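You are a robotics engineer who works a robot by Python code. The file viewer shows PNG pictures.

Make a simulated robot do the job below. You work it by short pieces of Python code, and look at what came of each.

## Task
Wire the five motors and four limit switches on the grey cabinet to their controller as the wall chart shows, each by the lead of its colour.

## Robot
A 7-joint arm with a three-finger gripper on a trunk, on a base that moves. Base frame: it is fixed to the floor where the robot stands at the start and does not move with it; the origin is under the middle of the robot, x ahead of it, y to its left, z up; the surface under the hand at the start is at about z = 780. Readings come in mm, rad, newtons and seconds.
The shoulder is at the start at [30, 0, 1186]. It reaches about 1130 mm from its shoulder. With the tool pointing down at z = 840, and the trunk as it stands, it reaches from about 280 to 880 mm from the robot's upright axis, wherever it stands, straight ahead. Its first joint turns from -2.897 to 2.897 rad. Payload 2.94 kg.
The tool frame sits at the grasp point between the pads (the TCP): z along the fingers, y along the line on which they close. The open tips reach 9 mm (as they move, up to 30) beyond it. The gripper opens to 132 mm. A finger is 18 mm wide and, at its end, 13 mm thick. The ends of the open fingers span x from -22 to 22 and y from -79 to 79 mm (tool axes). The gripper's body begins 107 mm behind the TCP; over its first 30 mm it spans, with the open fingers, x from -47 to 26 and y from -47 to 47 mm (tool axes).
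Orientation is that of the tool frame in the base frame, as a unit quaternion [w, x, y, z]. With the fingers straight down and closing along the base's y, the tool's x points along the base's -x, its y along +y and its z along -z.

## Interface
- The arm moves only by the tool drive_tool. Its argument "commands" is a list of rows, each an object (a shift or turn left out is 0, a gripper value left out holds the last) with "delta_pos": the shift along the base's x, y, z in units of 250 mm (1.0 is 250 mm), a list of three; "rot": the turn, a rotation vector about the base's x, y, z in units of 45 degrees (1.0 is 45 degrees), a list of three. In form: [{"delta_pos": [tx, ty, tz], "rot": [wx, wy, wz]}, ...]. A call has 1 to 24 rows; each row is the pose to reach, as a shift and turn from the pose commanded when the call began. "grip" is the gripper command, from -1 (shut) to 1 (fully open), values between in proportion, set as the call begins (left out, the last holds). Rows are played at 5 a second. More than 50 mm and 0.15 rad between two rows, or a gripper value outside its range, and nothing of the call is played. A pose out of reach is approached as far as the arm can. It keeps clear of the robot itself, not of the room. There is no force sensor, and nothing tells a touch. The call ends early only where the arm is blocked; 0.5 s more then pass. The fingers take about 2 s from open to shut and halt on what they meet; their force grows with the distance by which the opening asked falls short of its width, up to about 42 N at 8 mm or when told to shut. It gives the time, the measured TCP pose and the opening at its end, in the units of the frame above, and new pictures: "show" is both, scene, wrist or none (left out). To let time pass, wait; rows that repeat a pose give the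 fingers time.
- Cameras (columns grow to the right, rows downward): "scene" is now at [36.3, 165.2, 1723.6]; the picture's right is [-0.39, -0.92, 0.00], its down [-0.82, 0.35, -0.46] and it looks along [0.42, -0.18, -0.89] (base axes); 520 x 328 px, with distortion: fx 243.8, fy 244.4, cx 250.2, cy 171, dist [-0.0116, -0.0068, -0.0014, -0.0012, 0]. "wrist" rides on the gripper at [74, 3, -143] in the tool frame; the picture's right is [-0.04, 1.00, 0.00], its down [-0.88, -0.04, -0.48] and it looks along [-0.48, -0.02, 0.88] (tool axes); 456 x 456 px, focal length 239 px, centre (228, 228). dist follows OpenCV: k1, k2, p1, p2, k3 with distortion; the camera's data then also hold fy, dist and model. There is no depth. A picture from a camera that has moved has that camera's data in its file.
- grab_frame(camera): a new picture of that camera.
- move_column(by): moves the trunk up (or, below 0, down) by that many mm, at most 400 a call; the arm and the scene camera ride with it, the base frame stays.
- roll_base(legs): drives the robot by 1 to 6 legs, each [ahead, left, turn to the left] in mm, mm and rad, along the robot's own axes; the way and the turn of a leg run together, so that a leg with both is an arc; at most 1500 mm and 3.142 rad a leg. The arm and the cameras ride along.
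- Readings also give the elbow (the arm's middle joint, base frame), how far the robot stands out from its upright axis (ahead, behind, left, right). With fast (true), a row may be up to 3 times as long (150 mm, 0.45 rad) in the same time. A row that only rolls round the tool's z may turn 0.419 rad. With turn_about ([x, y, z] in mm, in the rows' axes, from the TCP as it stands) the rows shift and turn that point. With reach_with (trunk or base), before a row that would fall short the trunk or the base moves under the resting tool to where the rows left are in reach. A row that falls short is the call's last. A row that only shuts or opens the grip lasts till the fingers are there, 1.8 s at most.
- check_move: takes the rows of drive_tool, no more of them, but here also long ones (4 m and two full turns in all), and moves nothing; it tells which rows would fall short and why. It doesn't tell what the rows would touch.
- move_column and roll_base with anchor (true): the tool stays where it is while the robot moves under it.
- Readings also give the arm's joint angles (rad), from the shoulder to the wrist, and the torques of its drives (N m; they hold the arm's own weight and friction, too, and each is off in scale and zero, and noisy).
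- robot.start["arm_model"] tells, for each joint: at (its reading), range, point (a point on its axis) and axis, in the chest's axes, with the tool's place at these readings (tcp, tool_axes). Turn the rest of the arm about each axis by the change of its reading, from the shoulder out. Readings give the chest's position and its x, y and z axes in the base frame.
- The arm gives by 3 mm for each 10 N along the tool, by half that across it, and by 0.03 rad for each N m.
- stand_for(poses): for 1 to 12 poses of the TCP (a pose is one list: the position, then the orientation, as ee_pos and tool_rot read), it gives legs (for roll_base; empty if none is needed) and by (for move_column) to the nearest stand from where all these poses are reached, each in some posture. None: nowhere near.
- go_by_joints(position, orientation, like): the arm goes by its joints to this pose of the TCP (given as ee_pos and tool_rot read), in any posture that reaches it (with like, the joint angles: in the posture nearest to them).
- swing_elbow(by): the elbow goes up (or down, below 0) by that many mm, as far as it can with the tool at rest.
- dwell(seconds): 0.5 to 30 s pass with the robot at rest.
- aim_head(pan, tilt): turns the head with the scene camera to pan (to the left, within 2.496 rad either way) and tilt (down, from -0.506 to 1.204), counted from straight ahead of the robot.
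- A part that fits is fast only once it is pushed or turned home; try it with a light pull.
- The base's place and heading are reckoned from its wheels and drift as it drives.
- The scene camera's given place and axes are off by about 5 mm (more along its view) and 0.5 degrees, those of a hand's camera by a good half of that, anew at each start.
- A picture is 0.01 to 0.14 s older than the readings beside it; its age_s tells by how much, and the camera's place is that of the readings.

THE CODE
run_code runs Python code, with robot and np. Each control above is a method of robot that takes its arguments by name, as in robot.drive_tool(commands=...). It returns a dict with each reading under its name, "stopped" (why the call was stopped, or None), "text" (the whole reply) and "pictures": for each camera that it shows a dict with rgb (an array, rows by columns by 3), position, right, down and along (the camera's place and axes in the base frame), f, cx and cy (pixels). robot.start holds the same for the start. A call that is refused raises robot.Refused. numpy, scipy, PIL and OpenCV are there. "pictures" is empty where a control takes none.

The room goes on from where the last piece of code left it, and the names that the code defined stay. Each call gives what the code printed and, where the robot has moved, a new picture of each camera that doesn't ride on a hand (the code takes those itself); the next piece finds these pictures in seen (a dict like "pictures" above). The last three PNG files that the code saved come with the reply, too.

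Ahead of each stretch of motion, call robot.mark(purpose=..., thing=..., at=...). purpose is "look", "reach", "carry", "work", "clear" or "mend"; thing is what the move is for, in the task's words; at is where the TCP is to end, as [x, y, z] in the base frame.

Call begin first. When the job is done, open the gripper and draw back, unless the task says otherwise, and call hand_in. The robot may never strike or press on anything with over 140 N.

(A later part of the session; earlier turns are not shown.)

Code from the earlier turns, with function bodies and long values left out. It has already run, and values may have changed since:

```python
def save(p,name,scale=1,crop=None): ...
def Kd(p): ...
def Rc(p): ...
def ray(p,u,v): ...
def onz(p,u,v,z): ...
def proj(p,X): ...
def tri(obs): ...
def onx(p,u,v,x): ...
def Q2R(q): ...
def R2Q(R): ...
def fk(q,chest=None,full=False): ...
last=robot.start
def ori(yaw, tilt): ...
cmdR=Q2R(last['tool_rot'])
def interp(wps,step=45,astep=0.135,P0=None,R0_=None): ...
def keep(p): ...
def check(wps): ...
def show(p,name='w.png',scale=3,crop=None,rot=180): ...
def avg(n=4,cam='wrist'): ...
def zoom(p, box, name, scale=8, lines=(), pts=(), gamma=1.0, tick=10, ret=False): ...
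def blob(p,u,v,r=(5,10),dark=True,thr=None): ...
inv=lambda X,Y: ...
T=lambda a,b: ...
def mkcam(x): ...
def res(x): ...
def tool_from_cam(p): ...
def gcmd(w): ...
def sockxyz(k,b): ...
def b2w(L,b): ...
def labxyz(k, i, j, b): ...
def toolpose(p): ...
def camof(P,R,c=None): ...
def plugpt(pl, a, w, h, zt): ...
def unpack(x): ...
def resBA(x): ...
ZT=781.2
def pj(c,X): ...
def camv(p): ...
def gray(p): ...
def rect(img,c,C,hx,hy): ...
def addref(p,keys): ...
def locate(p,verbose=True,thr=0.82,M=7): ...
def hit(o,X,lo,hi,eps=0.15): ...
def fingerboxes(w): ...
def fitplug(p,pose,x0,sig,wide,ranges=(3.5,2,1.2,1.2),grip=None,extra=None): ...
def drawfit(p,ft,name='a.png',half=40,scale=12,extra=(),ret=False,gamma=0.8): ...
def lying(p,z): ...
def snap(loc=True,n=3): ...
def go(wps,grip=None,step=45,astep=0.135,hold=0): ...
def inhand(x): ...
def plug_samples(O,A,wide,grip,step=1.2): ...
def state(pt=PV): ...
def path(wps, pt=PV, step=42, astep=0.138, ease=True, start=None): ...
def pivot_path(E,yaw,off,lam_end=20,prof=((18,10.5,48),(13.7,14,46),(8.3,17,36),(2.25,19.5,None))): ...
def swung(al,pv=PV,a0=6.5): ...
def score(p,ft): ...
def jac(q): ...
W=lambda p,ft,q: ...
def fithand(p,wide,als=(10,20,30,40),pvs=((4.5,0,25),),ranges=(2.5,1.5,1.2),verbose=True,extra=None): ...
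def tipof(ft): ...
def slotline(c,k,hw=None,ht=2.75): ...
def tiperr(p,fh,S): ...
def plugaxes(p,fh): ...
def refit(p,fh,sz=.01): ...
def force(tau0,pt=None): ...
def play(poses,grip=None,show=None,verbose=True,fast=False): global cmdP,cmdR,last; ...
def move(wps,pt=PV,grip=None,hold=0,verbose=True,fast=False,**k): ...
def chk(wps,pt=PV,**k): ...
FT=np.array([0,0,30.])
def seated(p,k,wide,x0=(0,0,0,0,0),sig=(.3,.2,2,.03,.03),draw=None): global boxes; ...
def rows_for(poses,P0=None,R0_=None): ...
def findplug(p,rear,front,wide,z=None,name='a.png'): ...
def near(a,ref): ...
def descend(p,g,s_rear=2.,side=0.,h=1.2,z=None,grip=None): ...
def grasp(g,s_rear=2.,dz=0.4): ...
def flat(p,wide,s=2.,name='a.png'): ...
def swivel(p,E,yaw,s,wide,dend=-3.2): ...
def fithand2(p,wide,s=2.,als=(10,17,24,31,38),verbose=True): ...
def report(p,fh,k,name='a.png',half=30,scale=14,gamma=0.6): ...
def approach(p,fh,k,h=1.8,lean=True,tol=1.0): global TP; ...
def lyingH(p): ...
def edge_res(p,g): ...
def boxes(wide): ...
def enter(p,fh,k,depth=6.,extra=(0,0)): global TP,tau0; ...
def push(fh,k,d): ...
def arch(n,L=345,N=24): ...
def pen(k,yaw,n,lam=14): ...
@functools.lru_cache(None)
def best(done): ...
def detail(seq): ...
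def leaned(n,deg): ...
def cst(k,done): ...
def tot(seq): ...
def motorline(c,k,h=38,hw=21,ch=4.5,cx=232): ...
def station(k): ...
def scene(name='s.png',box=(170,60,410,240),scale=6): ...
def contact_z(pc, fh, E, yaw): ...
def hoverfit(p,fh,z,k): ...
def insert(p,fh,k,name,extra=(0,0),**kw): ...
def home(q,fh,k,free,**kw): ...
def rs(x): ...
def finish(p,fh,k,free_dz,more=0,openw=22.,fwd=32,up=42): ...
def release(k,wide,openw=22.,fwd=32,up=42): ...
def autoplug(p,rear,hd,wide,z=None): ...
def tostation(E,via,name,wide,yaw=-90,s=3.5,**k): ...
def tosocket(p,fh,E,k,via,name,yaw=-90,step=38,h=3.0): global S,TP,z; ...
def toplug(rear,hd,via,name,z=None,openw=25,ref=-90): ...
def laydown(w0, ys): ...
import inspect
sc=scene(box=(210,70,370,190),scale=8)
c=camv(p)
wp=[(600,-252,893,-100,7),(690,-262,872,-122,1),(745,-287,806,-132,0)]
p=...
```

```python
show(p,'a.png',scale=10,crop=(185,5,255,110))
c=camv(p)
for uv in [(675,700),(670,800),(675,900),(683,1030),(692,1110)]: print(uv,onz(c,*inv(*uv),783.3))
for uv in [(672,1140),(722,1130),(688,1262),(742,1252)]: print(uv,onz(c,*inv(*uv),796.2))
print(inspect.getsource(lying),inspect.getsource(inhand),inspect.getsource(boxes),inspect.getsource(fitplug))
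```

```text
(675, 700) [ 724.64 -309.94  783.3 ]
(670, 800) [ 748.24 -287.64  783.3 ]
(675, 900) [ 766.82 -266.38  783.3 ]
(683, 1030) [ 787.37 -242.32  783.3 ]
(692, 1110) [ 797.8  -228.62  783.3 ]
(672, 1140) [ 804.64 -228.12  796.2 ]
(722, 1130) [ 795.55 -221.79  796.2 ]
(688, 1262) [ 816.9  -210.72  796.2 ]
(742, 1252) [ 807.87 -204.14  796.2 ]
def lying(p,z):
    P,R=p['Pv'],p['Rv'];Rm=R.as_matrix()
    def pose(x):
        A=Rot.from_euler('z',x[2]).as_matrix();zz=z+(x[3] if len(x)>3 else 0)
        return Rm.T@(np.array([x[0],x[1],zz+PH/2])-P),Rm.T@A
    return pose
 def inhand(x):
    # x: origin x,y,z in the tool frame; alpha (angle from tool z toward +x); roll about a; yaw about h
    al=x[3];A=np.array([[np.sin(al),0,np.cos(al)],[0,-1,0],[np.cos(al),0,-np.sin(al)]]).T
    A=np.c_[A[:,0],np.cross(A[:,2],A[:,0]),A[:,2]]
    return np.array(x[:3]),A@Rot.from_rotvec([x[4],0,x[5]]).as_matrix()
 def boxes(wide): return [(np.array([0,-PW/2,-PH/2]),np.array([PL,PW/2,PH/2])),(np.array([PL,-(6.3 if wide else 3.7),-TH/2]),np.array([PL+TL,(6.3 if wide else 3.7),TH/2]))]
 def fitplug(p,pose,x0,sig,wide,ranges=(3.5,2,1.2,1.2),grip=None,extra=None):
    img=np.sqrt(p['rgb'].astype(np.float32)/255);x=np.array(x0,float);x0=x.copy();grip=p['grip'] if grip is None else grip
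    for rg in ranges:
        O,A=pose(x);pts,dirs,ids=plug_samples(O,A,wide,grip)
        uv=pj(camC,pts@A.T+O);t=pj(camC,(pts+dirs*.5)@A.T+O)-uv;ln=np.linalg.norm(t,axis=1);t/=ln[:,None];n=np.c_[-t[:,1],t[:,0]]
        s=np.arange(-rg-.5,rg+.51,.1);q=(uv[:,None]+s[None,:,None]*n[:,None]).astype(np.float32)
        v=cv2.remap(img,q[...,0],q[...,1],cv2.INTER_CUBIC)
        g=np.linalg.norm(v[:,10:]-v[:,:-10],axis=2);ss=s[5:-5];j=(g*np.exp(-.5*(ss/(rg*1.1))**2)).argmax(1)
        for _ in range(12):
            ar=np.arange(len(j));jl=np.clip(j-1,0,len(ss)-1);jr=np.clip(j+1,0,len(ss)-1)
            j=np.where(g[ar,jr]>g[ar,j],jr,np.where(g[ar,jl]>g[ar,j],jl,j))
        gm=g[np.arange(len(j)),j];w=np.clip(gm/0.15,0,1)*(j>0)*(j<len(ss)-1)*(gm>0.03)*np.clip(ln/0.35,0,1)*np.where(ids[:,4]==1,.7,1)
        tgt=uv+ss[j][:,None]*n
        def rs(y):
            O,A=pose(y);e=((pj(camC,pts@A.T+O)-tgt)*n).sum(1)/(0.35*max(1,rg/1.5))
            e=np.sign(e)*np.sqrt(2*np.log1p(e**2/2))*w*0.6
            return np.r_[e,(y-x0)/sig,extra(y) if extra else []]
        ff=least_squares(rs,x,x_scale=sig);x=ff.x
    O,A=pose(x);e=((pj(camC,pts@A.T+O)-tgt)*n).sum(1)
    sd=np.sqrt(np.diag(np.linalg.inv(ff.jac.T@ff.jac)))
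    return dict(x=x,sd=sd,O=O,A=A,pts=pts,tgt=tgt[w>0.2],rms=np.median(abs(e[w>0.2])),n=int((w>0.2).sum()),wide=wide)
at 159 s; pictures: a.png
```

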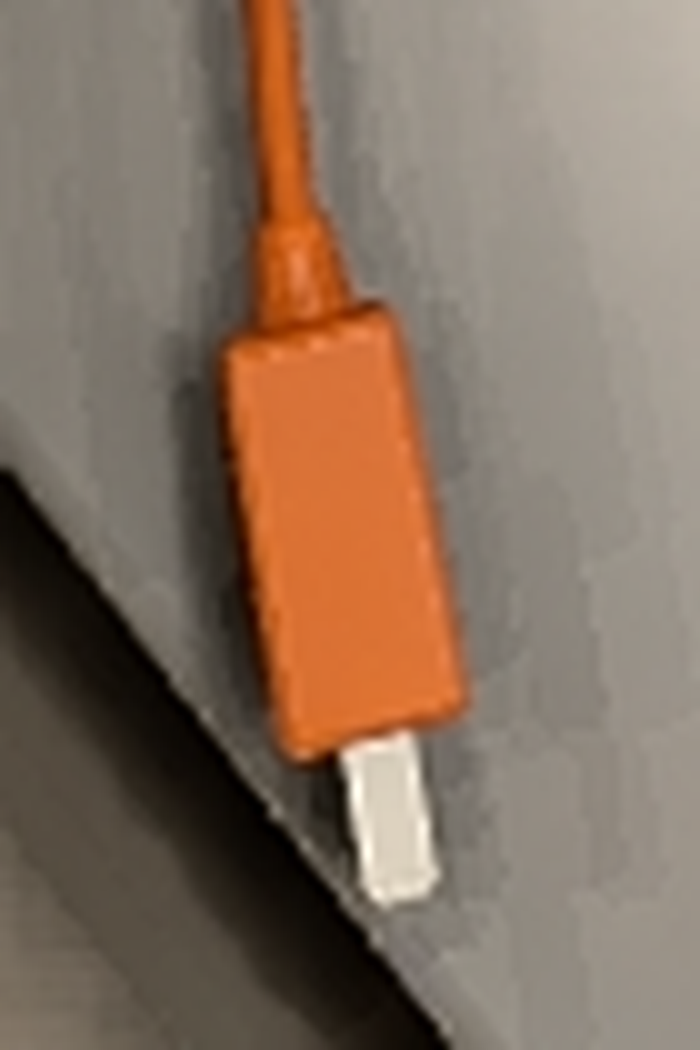

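```python
off=p['Pv']+p['Rv'].apply(FT)-(p['cmdP']+p['cmdR'].apply(FT));print(off)
t=np.array([746.4,-289.2,ZT+1.0])-off
move([list(t+[0,0,10])+[-133,0],list(t)+[-134,0]],pt=FT,step=14,grip=gcmd(12))
q=snap();print('tip height',(q['Pv']+q['Rv'].apply(FT))[2]-ZT,last['joint torques'])
move([state(FT)],pt=FT,grip=gcmd(1.5),hold=3)
q=snap();show(q)
```

```text
[ 0.45 -1.12  2.58]
t 161.0 pos [745.9, -288.7, 811.4] err [-0.05 -0.62  1.78] rot [-0.04  0.11  0.01] grip 12.1 q [0.384, 1.044, 0.178, 1.03, 0.0, 0.885, 1.955] trunk -228.0
no board patches; P [ 745.43 -288.87  811.53] vs cmd [-0.52 -0.79  1.91]
tip height 0.32666364978808815 [-1.3, -41.79, -25.4, -10.02, -0.06, 0.1, 0.0]
t 162.6 pos [746.1, -289.1, 811.3] err [ 0.15 -1.02  1.68] rot [-0.04  0.11  0.01] grip 0.1 q [0.384, 1.047, 0.176, 1.028, 0.0, 0.888, 1.953] trunk -228.0
no board patches; P [ 745.41 -288.72  811.87] vs cmd [-0.54 -0.64  2.25]
at 163 s; pictures: scene, w.png
```

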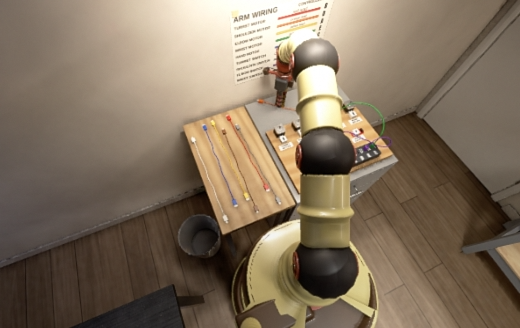

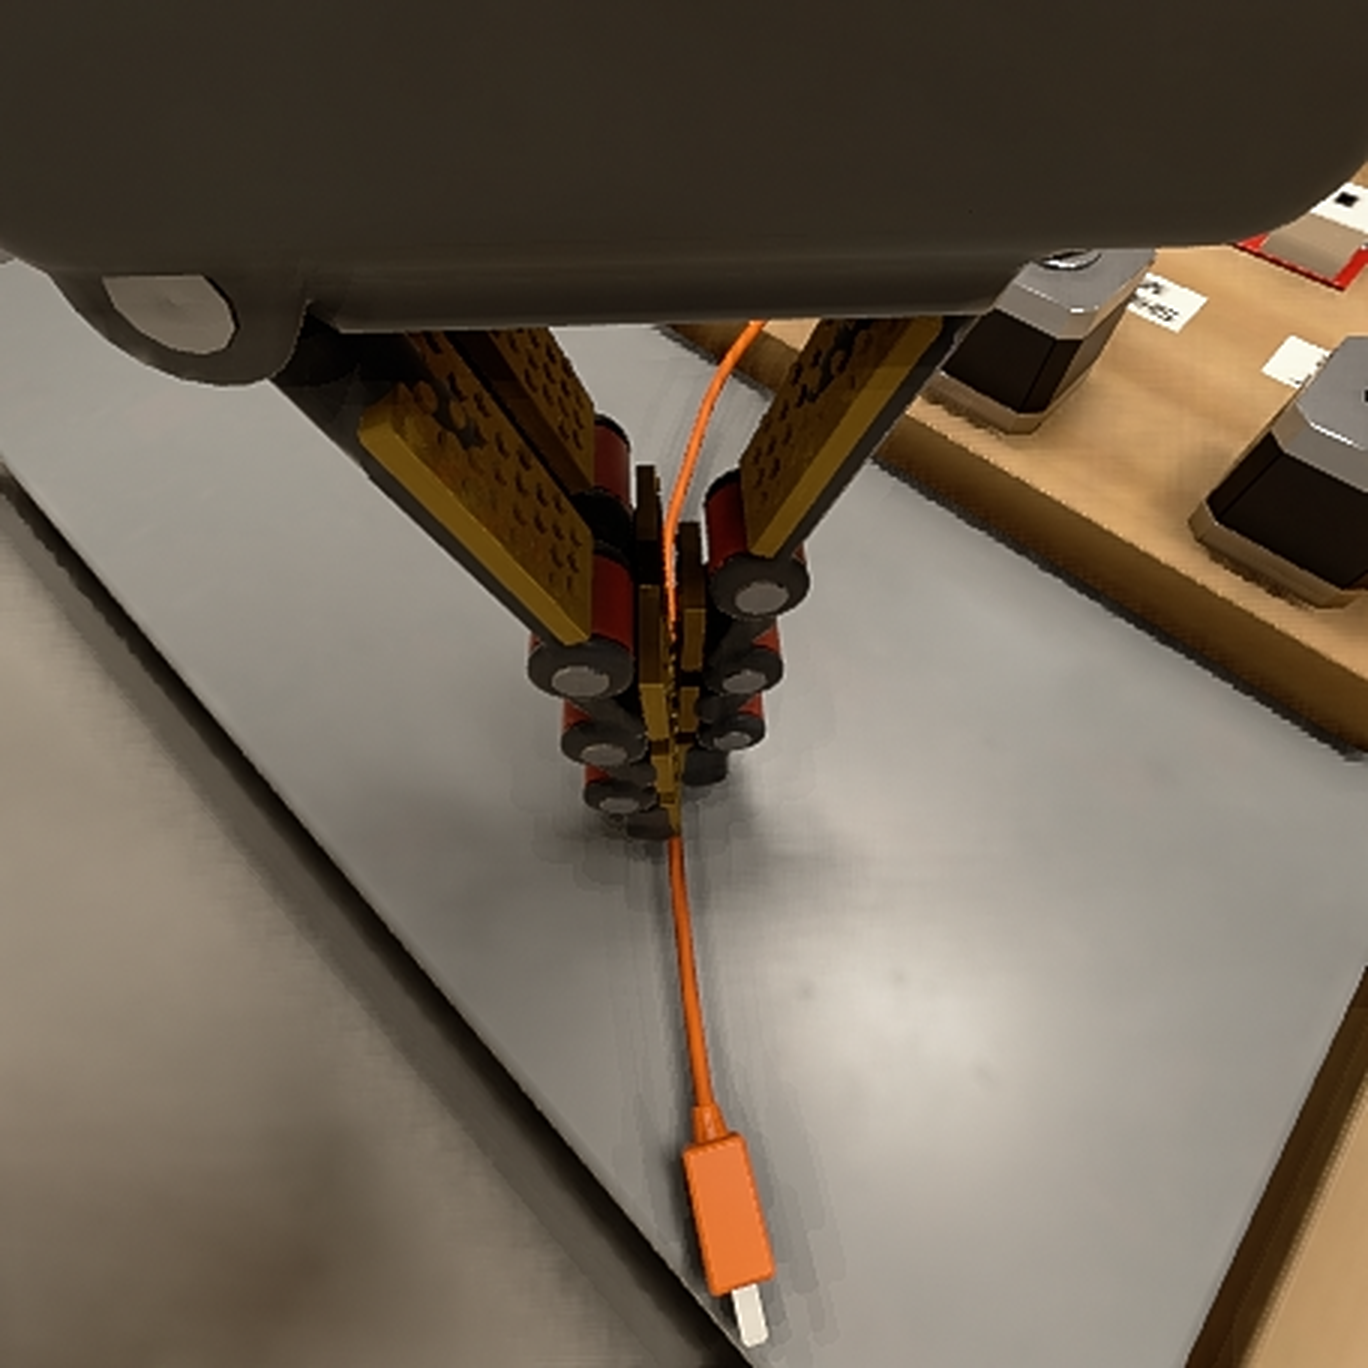

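```python
w0=state(FT)
robot.mark(purpose='carry',thing='orange lead (drawn away from the wall by its cable)',at=[697,-262,814])
move([w0+[-12,7,3,5,0],(720,-272,w0[2]+4,-119,0),(695,-262,w0[2]+3,-106,0)],pt=FT,step=14)
move([state(FT)],pt=FT,grip=gcmd(20),hold=2)
p=snap();show(p)
```

```text
t 164.2 pos [692.1, -261.7, 813.3] err [-2.9   0.3   0.68] rot [-0.09 -0.07  0.15] grip 0.1 q [0.379, 0.876, 0.272, 1.241, 0.002, 0.744, 1.468] trunk -228.0
t 165.6 pos [692.6, -262.7, 814.5] err [-2.4  -0.7   1.88] rot [0.   0.   0.06] grip 19.9 q [0.379, 0.878, 0.271, 1.239, 0.003, 0.749, 1.466] trunk -228.0
located n 1 med px 0.04 P [ 692.13 -262.64  814.52] vs read [-0.23  0.3   0.1 ] [-0.    0.01 -0.02] sd [1.25 0.96 0.88] vs cmd [-2.87 -0.64  1.9 ] [ 0.05 -0.03  0.06]
at 166 s; pictures: scene, w.png
```

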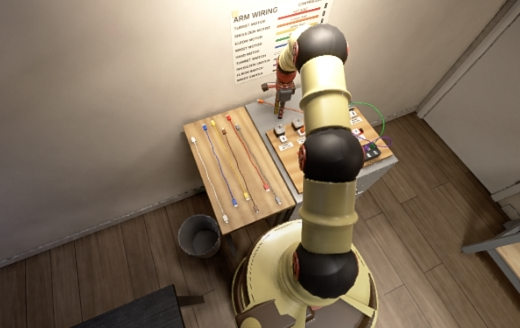

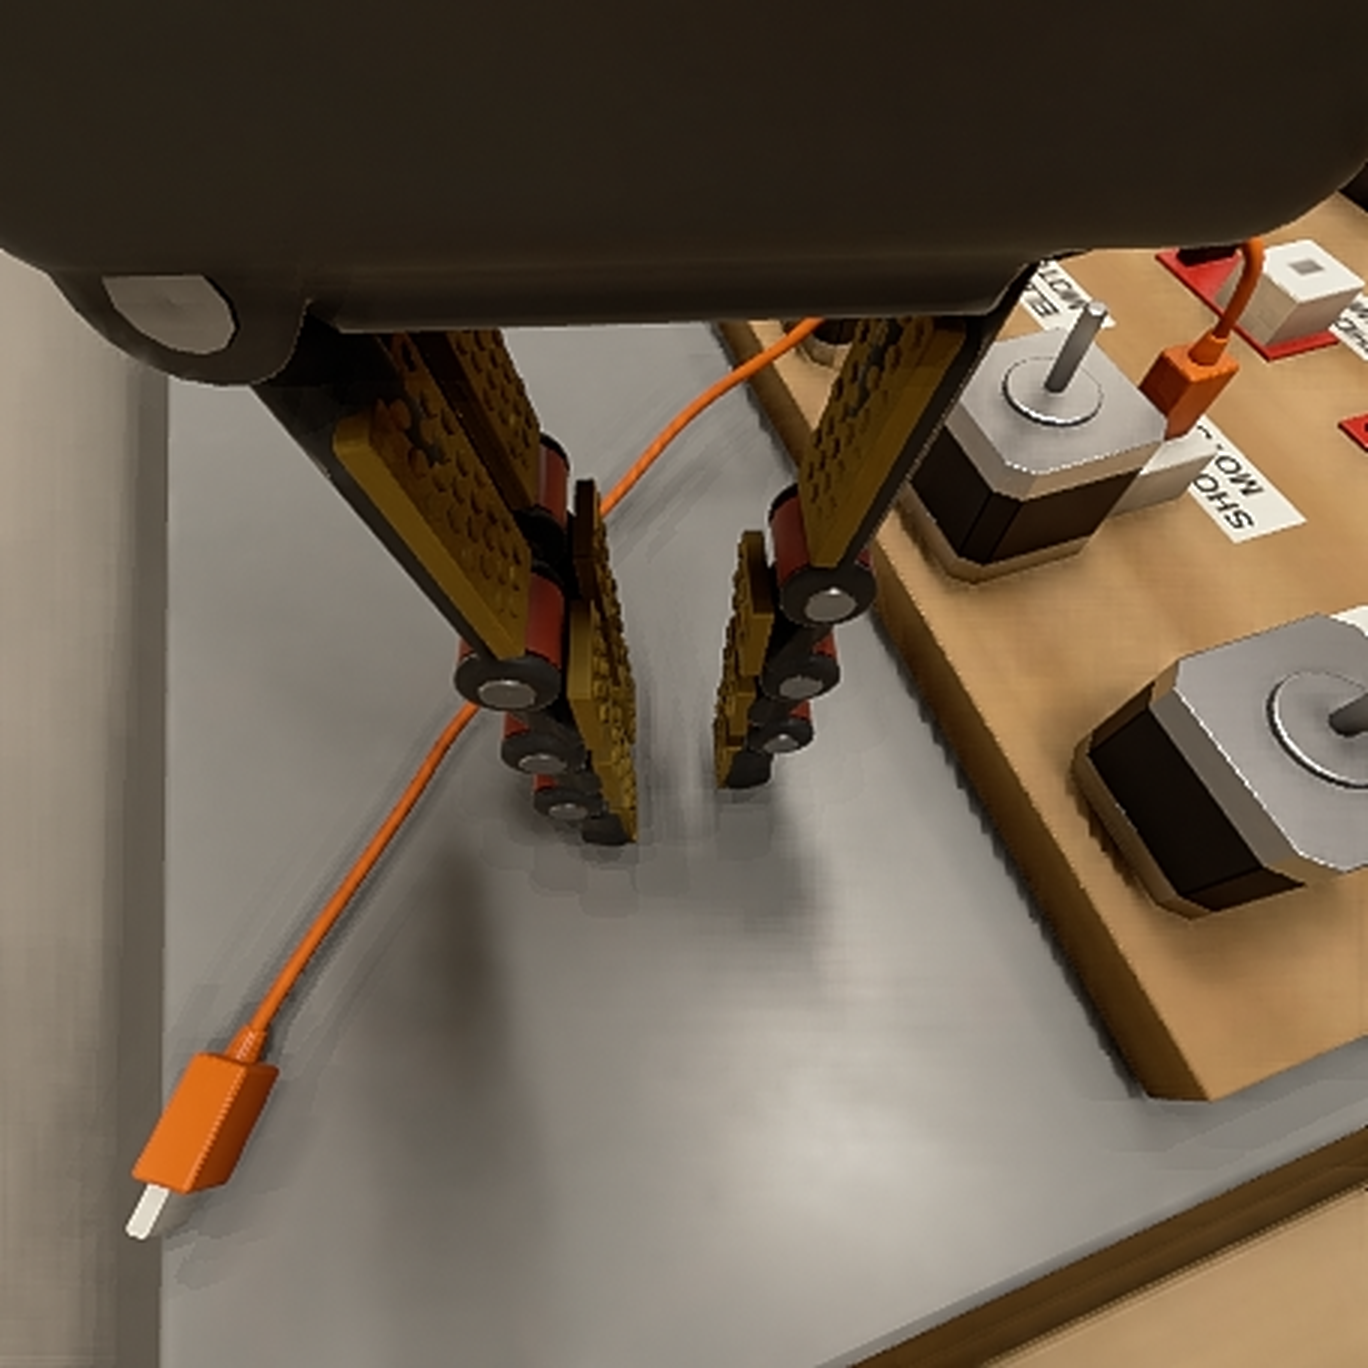

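```python
def curve3(c1,pts1,c2,pts2):
    L=np.array([inv(*u) for u in pts2]);tt=np.linspace(0,len(L)-1,300);Lf=np.c_[np.interp(tt,range(len(L)),L[:,0]),np.interp(tt,range(len(L)),L[:,1])]
    out=[]
    for u in pts1:
        zs=np.arange(775,880,.25);Ps=np.array([onz(c1,*inv(*u),zz) for zz in zs]);uv=np.array([proj(c2,P_) for P_ in Ps]).reshape(-1,2)
        d=np.linalg.norm(uv[:,None]-Lf[None],axis=2).min(1);j=d.argmin();out.append(Ps[j]);print(u,Ps[j],'%.2f'%d[j])
    return np.array(out)
c2=camv(p)
cur=curve3(c2,[(790,341),(760,362),(700,403),(650,455),(605,510),(470,710),(420,780),(350,885),(265,1020)],c,[(825,322),(795,367),(735,435),(715,475),(700,515),(680,590),(675,700),(670,800),(675,900),(683,1030),(692,1110)])
print(FT)
```

```text
(790, 341) [ 629.44 -351.92  829.  ] 0.17
(760, 362) [ 636.83 -353.9   822.75] 0.29
(700, 403) [ 653.99 -355.21  812.25] 0.18
(650, 455) [ 671.32 -349.74  802.5 ] 0.15
(605, 510) [ 688.43 -340.6   794.5 ] 0.06
(470, 710) [ 740.52 -295.32  781.  ] 0.43
(420, 780) [ 756.22 -278.65  782.25] 0.18
(350, 885) [ 775.47 -256.37  784.25] 0.03
(265, 1020) [ 795.18 -232.14  786.25] 0.20
[ 0.  0. 30.]
at 166 s; pictures: none, as the robot has not moved
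```

```python
w0=state(FT)
wp=[w0+[1,-6,22,-6,0],(695,-308,822,-134,0),(696,-335,812,-146,0),(696,-335,795,-146,0),(696,-335,ZT+.5,-146,0)]
if chk(wp,FT):
    robot.mark(purpose='mend',thing='orange lead cable (raised part; the first pinch missed)',at=[695,-336,813])
    move(wp,FT,step=22,grip=gcmd(22));p=snap();show(p)
```

```text
7 rows: every row is in reach
t 167.7 pos [694.7, -336.4, 814.4] err [-1.3 -1.4  2.7] rot [-0.1   0.33  0.08] grip 22.3 q [0.468, 0.958, 0.234, 1.122, -0.003, 0.826, 2.08] trunk -228.0
located n 2 med px 0.43 P [ 693.36 -334.52  815.03] vs read [-1.16  1.77  0.21] [-0.04 -0.07 -0.02] sd [1.17 0.57 0.84] vs cmd [-2.64  0.48  3.33] [-0.16  0.16  0.07]
at 168 s; pictures: scene, w.png
```

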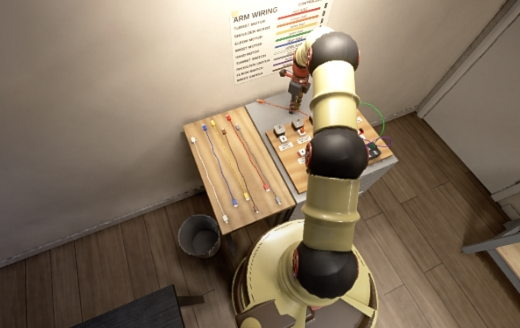

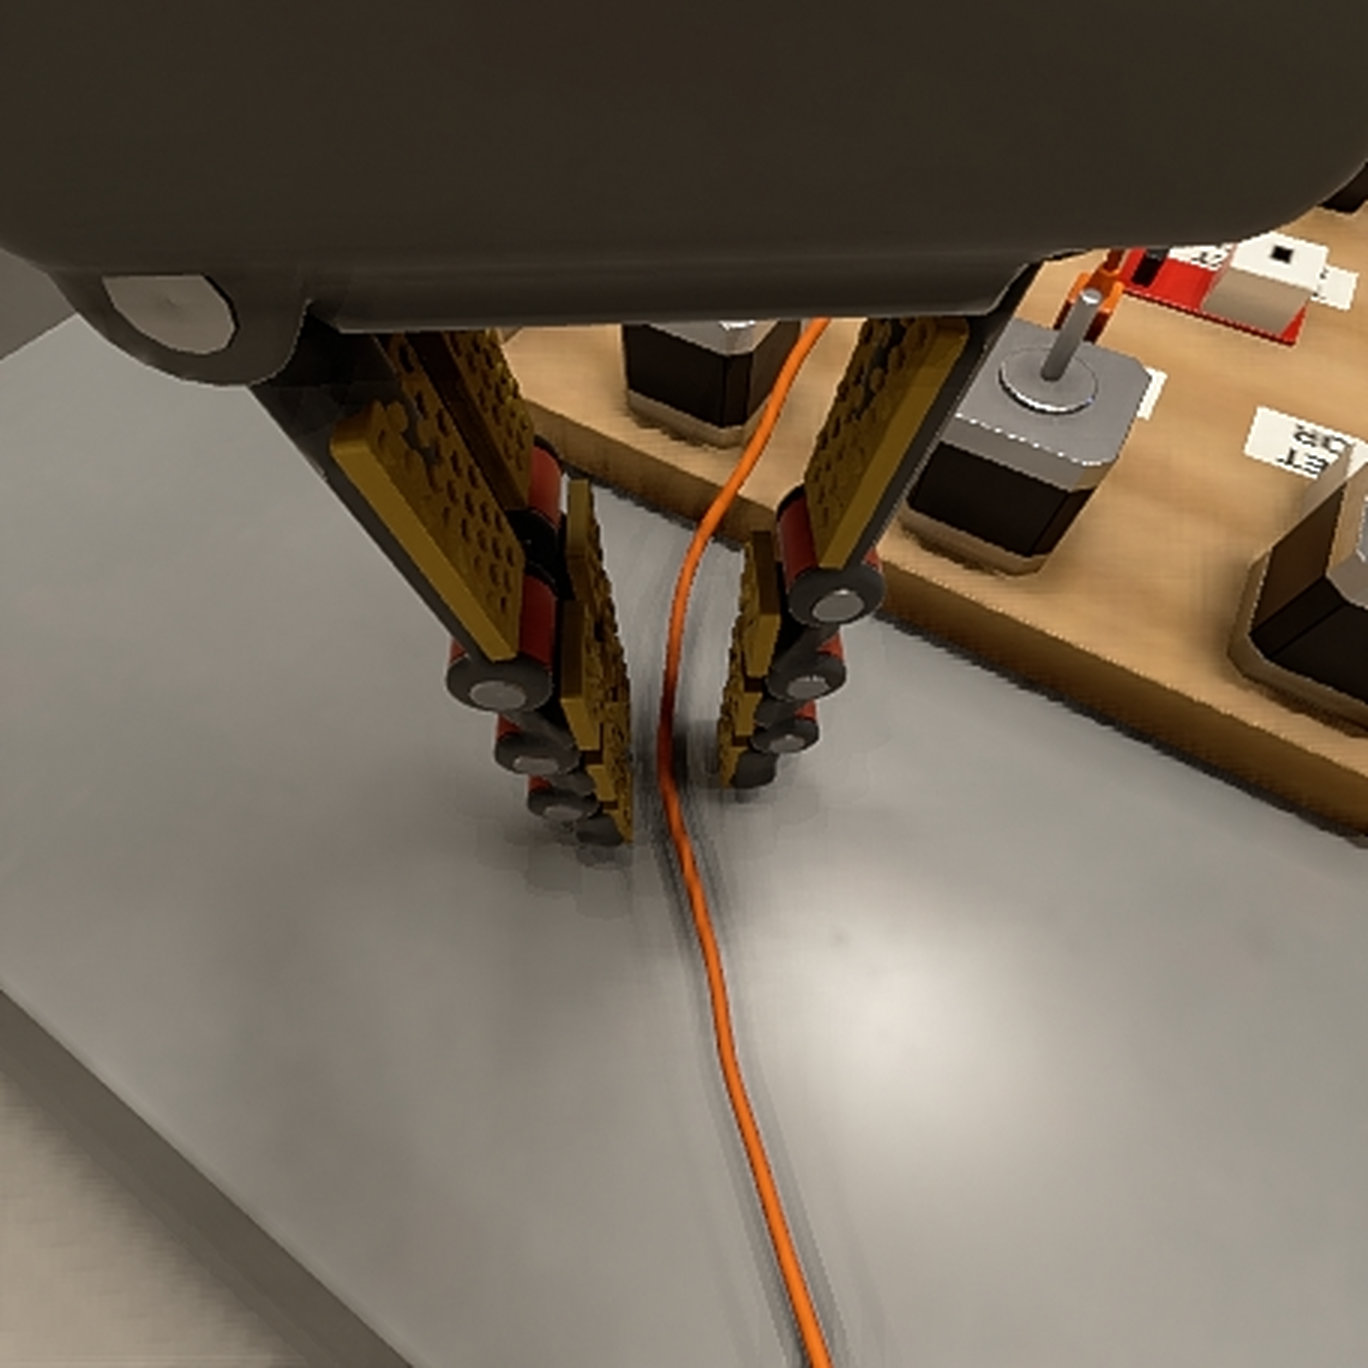

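```python
d=cmdR.apply([-3,1.5,0])+[0,0,-1.5]
move([state(FT)+np.r_[d,0,0]],pt=FT,grip=gcmd(0.5),hold=5)
p=snap();show(p)
```

```text
t 169.0 pos [693.1, -338.3, 814.1] err [-1.25 -0.38  3.9 ] rot [-0.1   0.33  0.08] grip 1.0 q [0.473, 0.96, 0.234, 1.122, -0.003, 0.824, 2.075] trunk -228.0
located n 2 med px 0.57 P [ 691.98 -337.67  813.86] vs read [-0.87  0.31 -0.1 ] [-0.06 -0.12 -0.05] sd [1.18 0.58 0.82] vs cmd [-2.37  0.25  3.66] [-0.12  0.18  0.04]
at 169 s; pictures: scene, w.png
```

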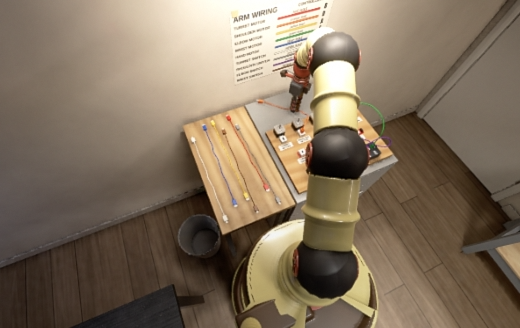

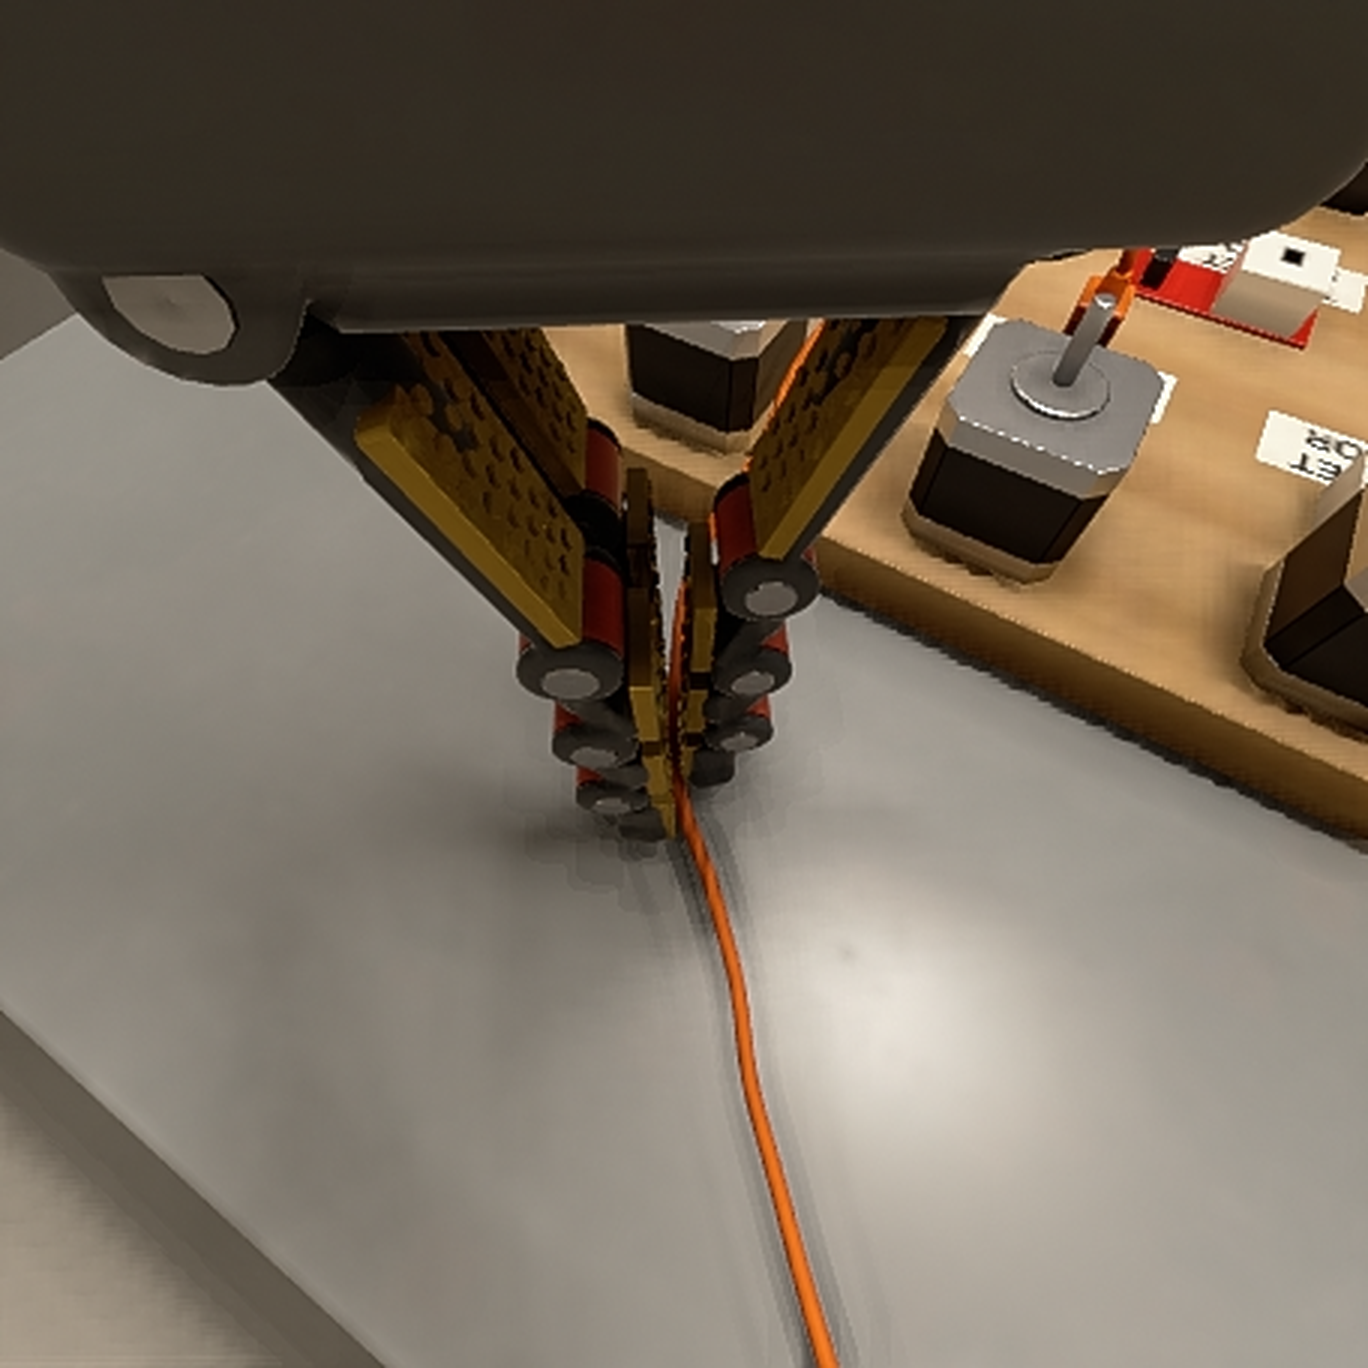

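```python
w0=state(FT)
robot.mark(purpose='carry',thing='orange lead (swung away from the wall by its cable)',at=[674,-345,822])
move([w0+[-8,-4,8,12,0],(674,-345,w0[2]+10,-98,0)],pt=FT,step=8,astep=.12)
p=snap();show(p);sc=scene(box=(230,80,330,150),scale=12)
```

```text
t 171.2 pos [671.4, -345.0, 822.5] err [-2.6  0.   2.3] rot [-0.24  0.1  -0.03] grip 1.6 q [0.494, 0.897, 0.265, 1.18, -0.002, 0.791, 1.218] trunk -228.0
no board patches; P [ 670.97 -345.02  822.86] vs cmd [-3.03 -0.02  2.66]
at 171 s; pictures: scene, w.png, s.png
```

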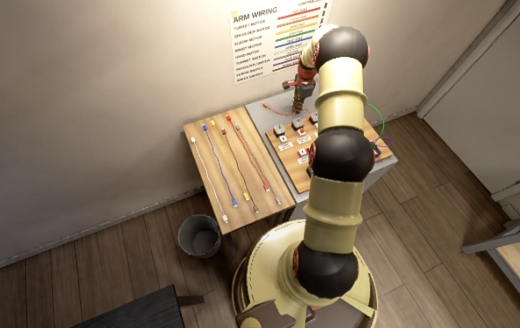

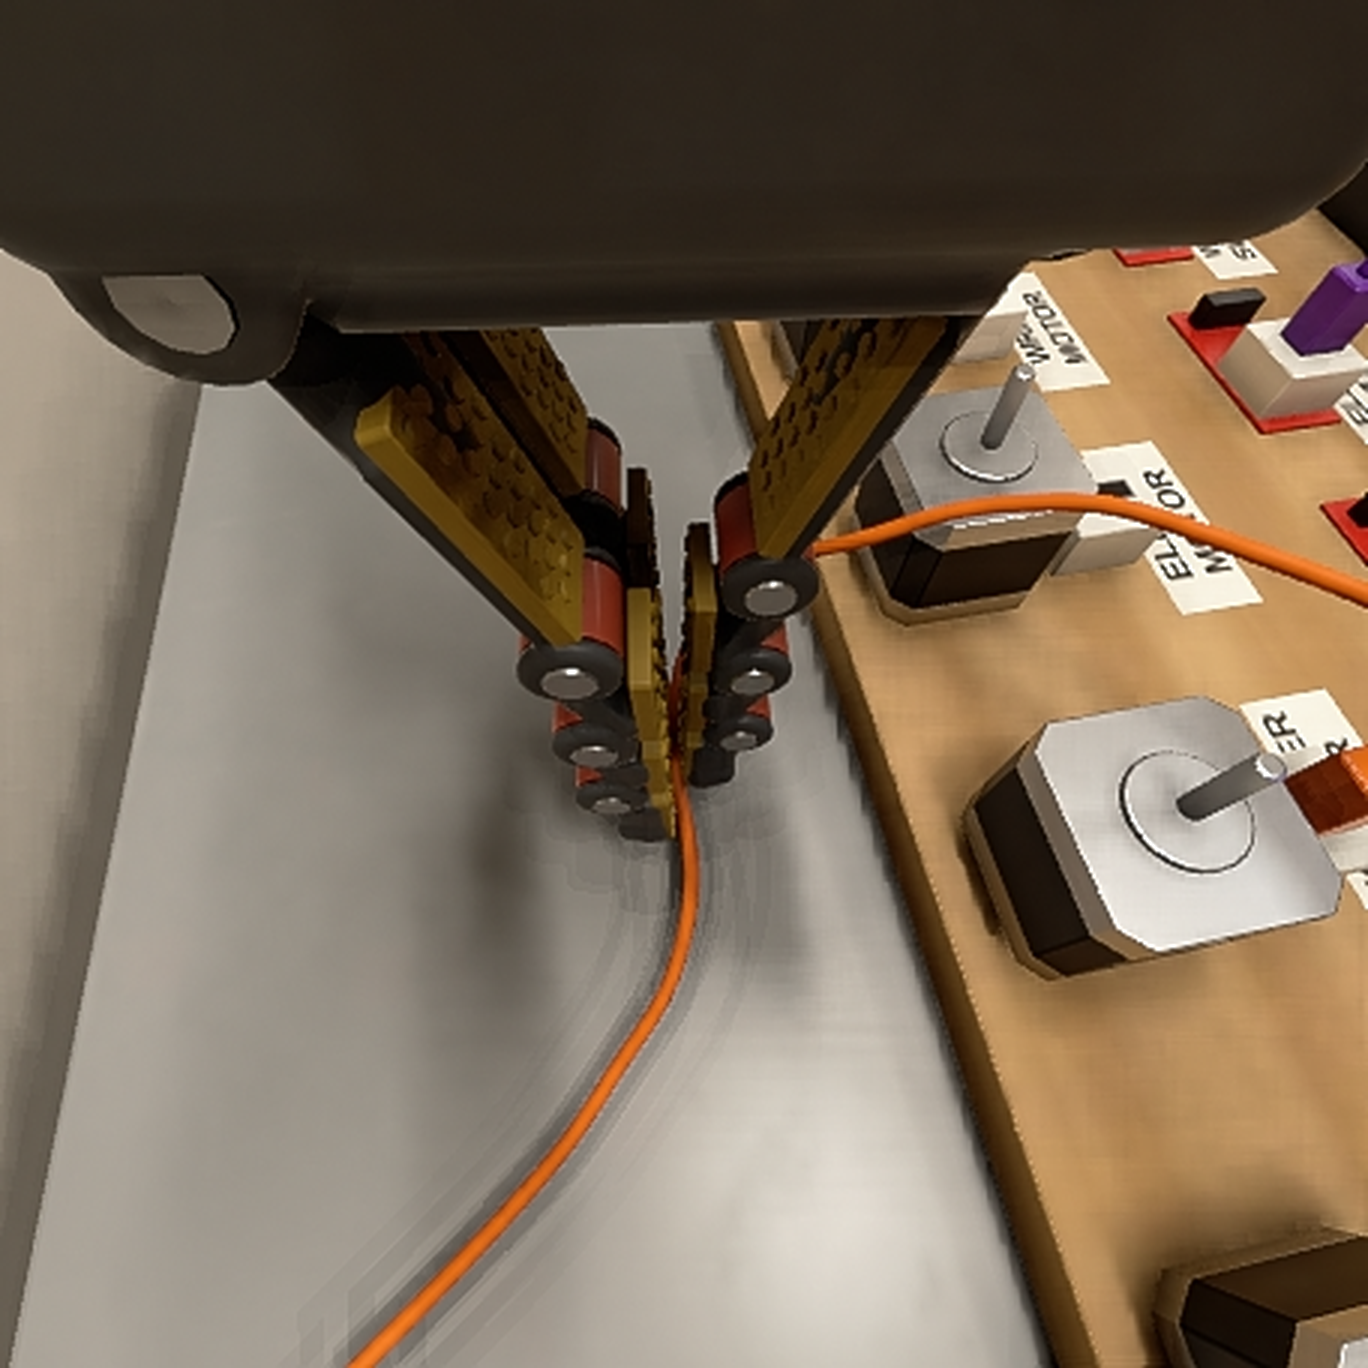

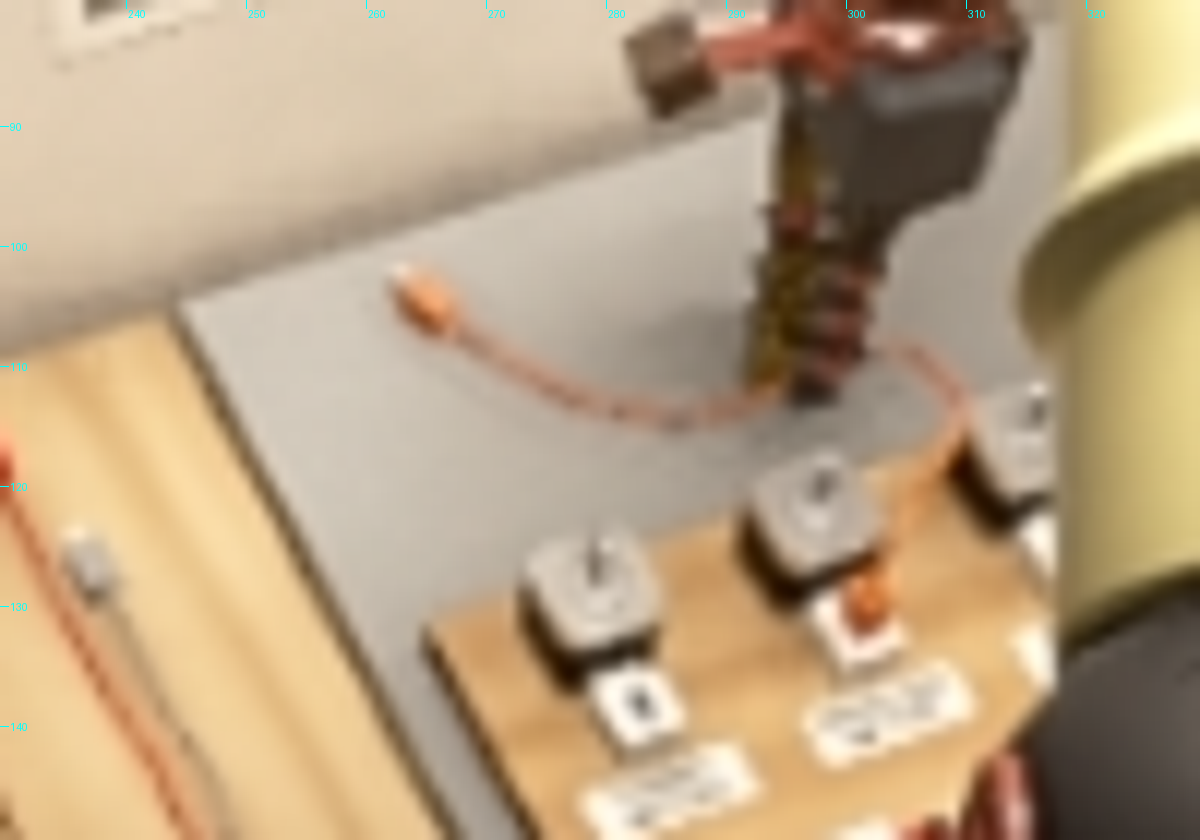

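```python
w0=state(FT)
robot.mark(purpose='carry',thing='orange lead (its free plug lifted clear of the wall)',at=[668,-350,840])
move([(670,-332,845,-92,0),(665,-298,915,-82,0)],pt=FT,step=24)
p=snap();show(p);sc=scene(box=(230,70,330,150),scale=12)
```

```text
t 173.0 pos [663.0, -296.8, 946.2] err [-2.   1.2  1.2] rot [-0.25  0.06 -0.13] grip 1.6 q [0.44, 0.67, 0.25, 1.316, -0.003, 0.899, 0.995] trunk -228.0
located n 9 med px 0.09 P [ 663.31 -297.81  946.53] vs read [-0.   -0.61  0.56] [ 0.04  0.03 -0.01] sd [0.37 0.39 0.67] vs cmd [-1.69  0.19  1.53] [-0.14  0.07 -0.18]
at 173 s; pictures: scene, w.png, s.png
```

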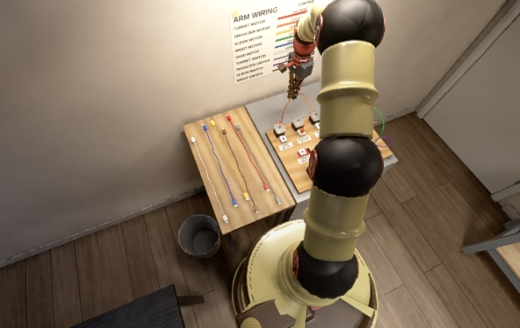

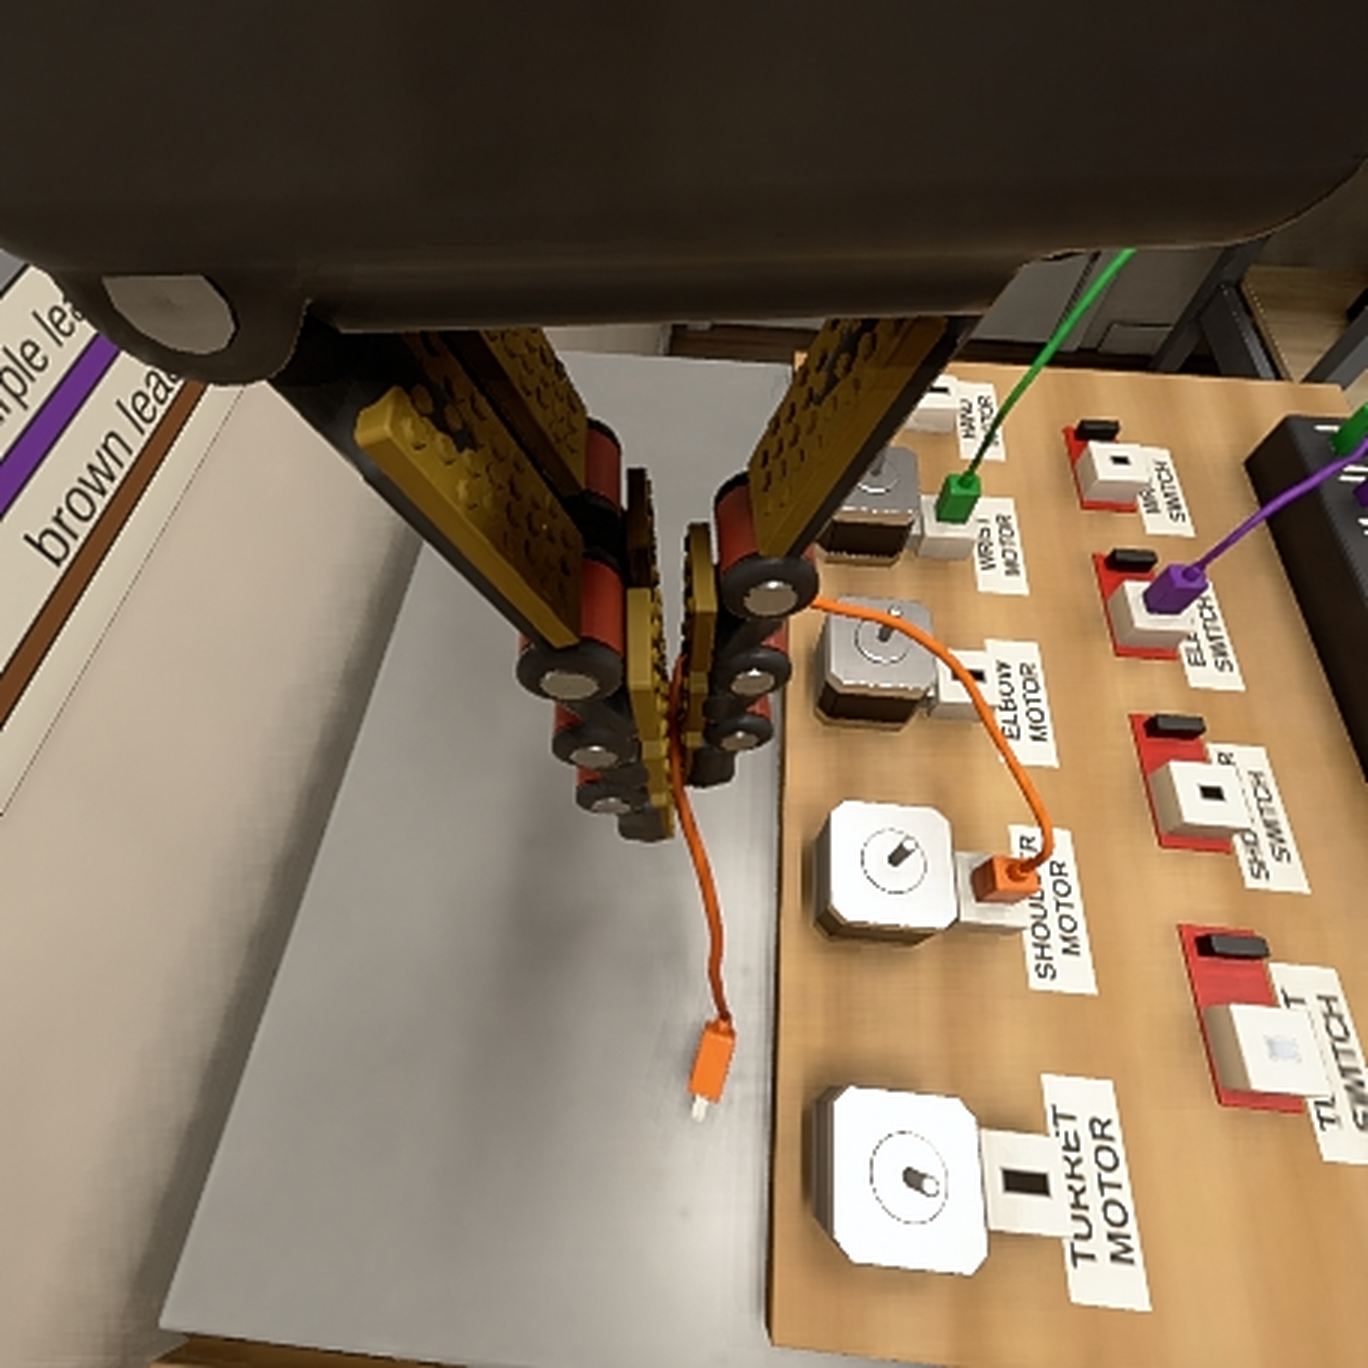

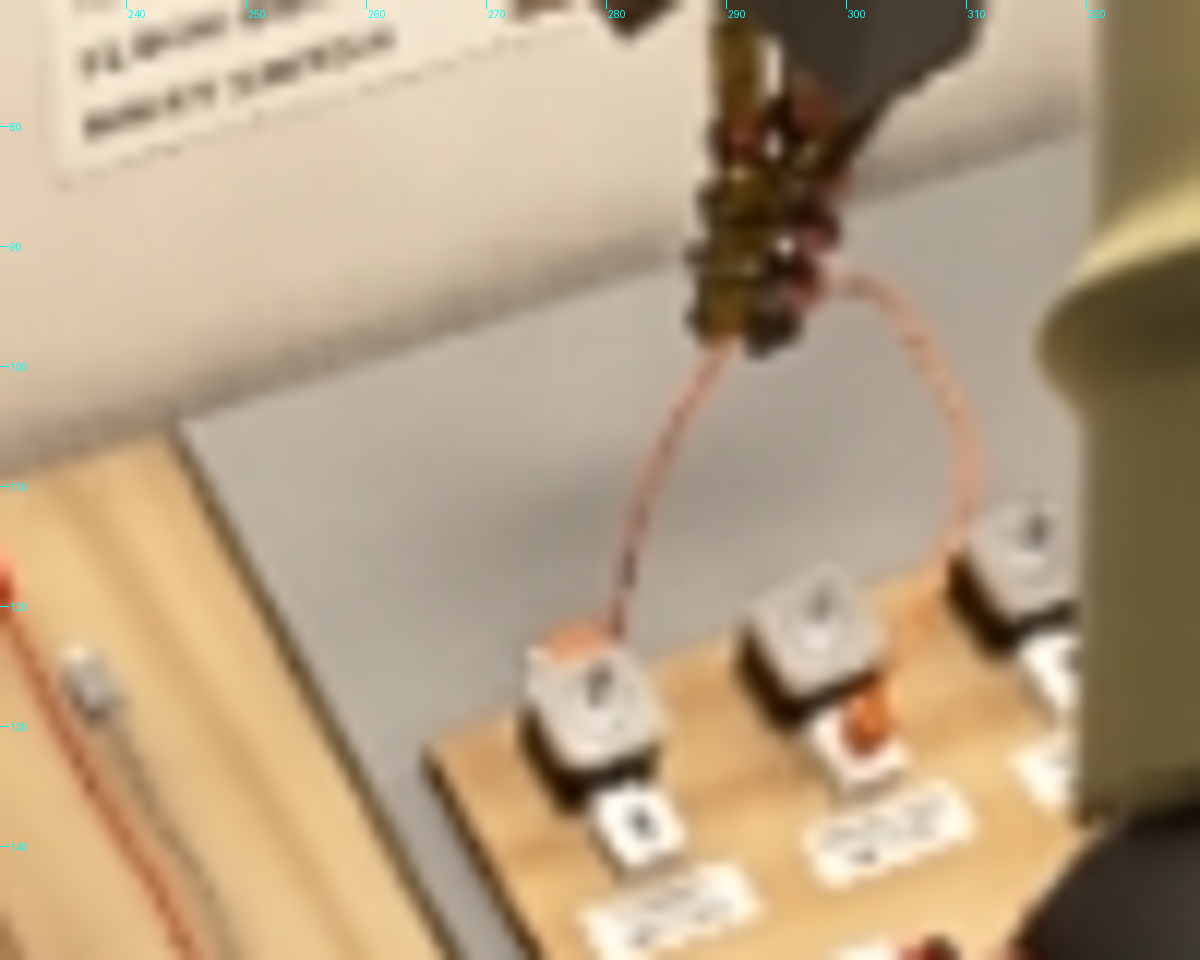

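```python
show(p,'a.png',scale=12,crop=(195,70,245,135))
c=camv(p)
for zz in (787,795,805,815): print(zz,onz(c,*inv(720,1030),zz),onz(sc,280.3,122.3,zz),'|',onz(c,*inv(698,1116),zz),onz(sc,274.3,124,zz))
```

```text
787 [ 641.82 -242.78  787.  ] [ 651.12 -252.06  787.  ] | [ 647.78 -214.12  787.  ] [ 653.14 -221.8   787.  ]
795 [ 642.16 -242.34  795.  ] [ 645.77 -248.44  795.  ] | [ 647.96 -214.45  795.  ] [ 647.78 -218.44  795.  ]
805 [ 642.58 -241.8   805.  ] [ 639.08 -243.91  805.  ] | [ 648.19 -214.86  805.  ] [ 641.07 -214.24  805.  ]
815 [ 643.   -241.26  815.  ] [ 632.4  -239.38  815.  ] | [ 648.41 -215.27  815.  ] [ 634.36 -210.05  815.  ]
at 173 s; pictures: a.png
```

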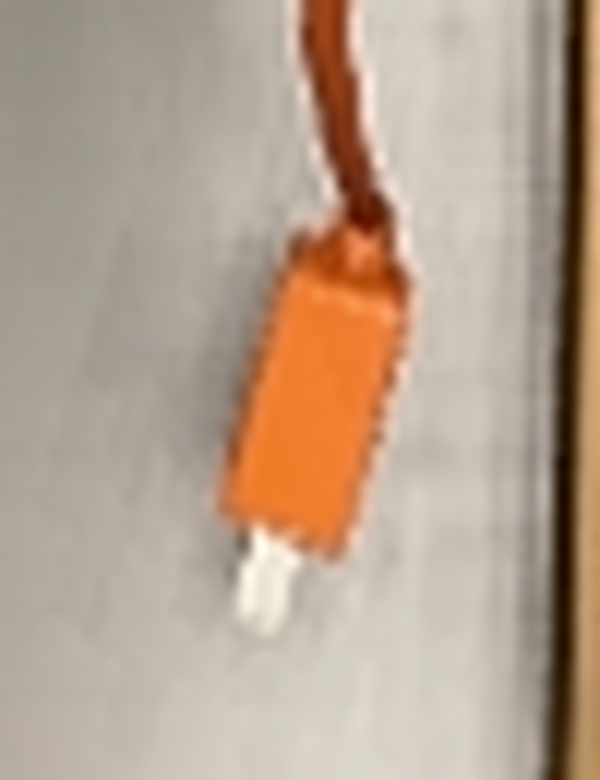

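```python
robot.mark(purpose='carry',thing='orange lead (free plug laid down in free room)',at=[684,-352,842])
move([(680,-294,928,-90,0),(691,-297,922,-98,0),(690,-322,872,-100,0),(684,-352,812,-104,0)],pt=FT,step=22)
move([state(FT)],pt=FT,grip=gcmd(22),hold=2)
p=snap();show(p);sc=scene(box=(230,70,330,150),scale=12)
```

```text
t 175.7 pos [681.2, -351.5, 844.4] err [-2.8  0.5  2.4] rot [-0.23  0.11 -0.06] grip 1.6 q [0.496, 0.904, 0.253, 1.138, -0.003, 0.84, 1.321] trunk -228.0
t 177.0 pos [680.9, -351.3, 843.4] err [-3.1  0.7  1.4] rot [-0.14  0.18  0.03] grip 21.8 q [0.494, 0.906, 0.253, 1.134, -0.003, 0.841, 1.321] trunk -234.0
located n 1 med px 0.06 P [ 681.79 -351.56  843.5 ] vs read [ 0.17  0.16 -0.45] [ 0.02 -0.03 -0.  ] sd [1.2  1.12 1.01] vs cmd [-2.21  0.44  1.5 ] [-0.08  0.12  0.03]
at 177 s; pictures: scene, w.png, s.png
```

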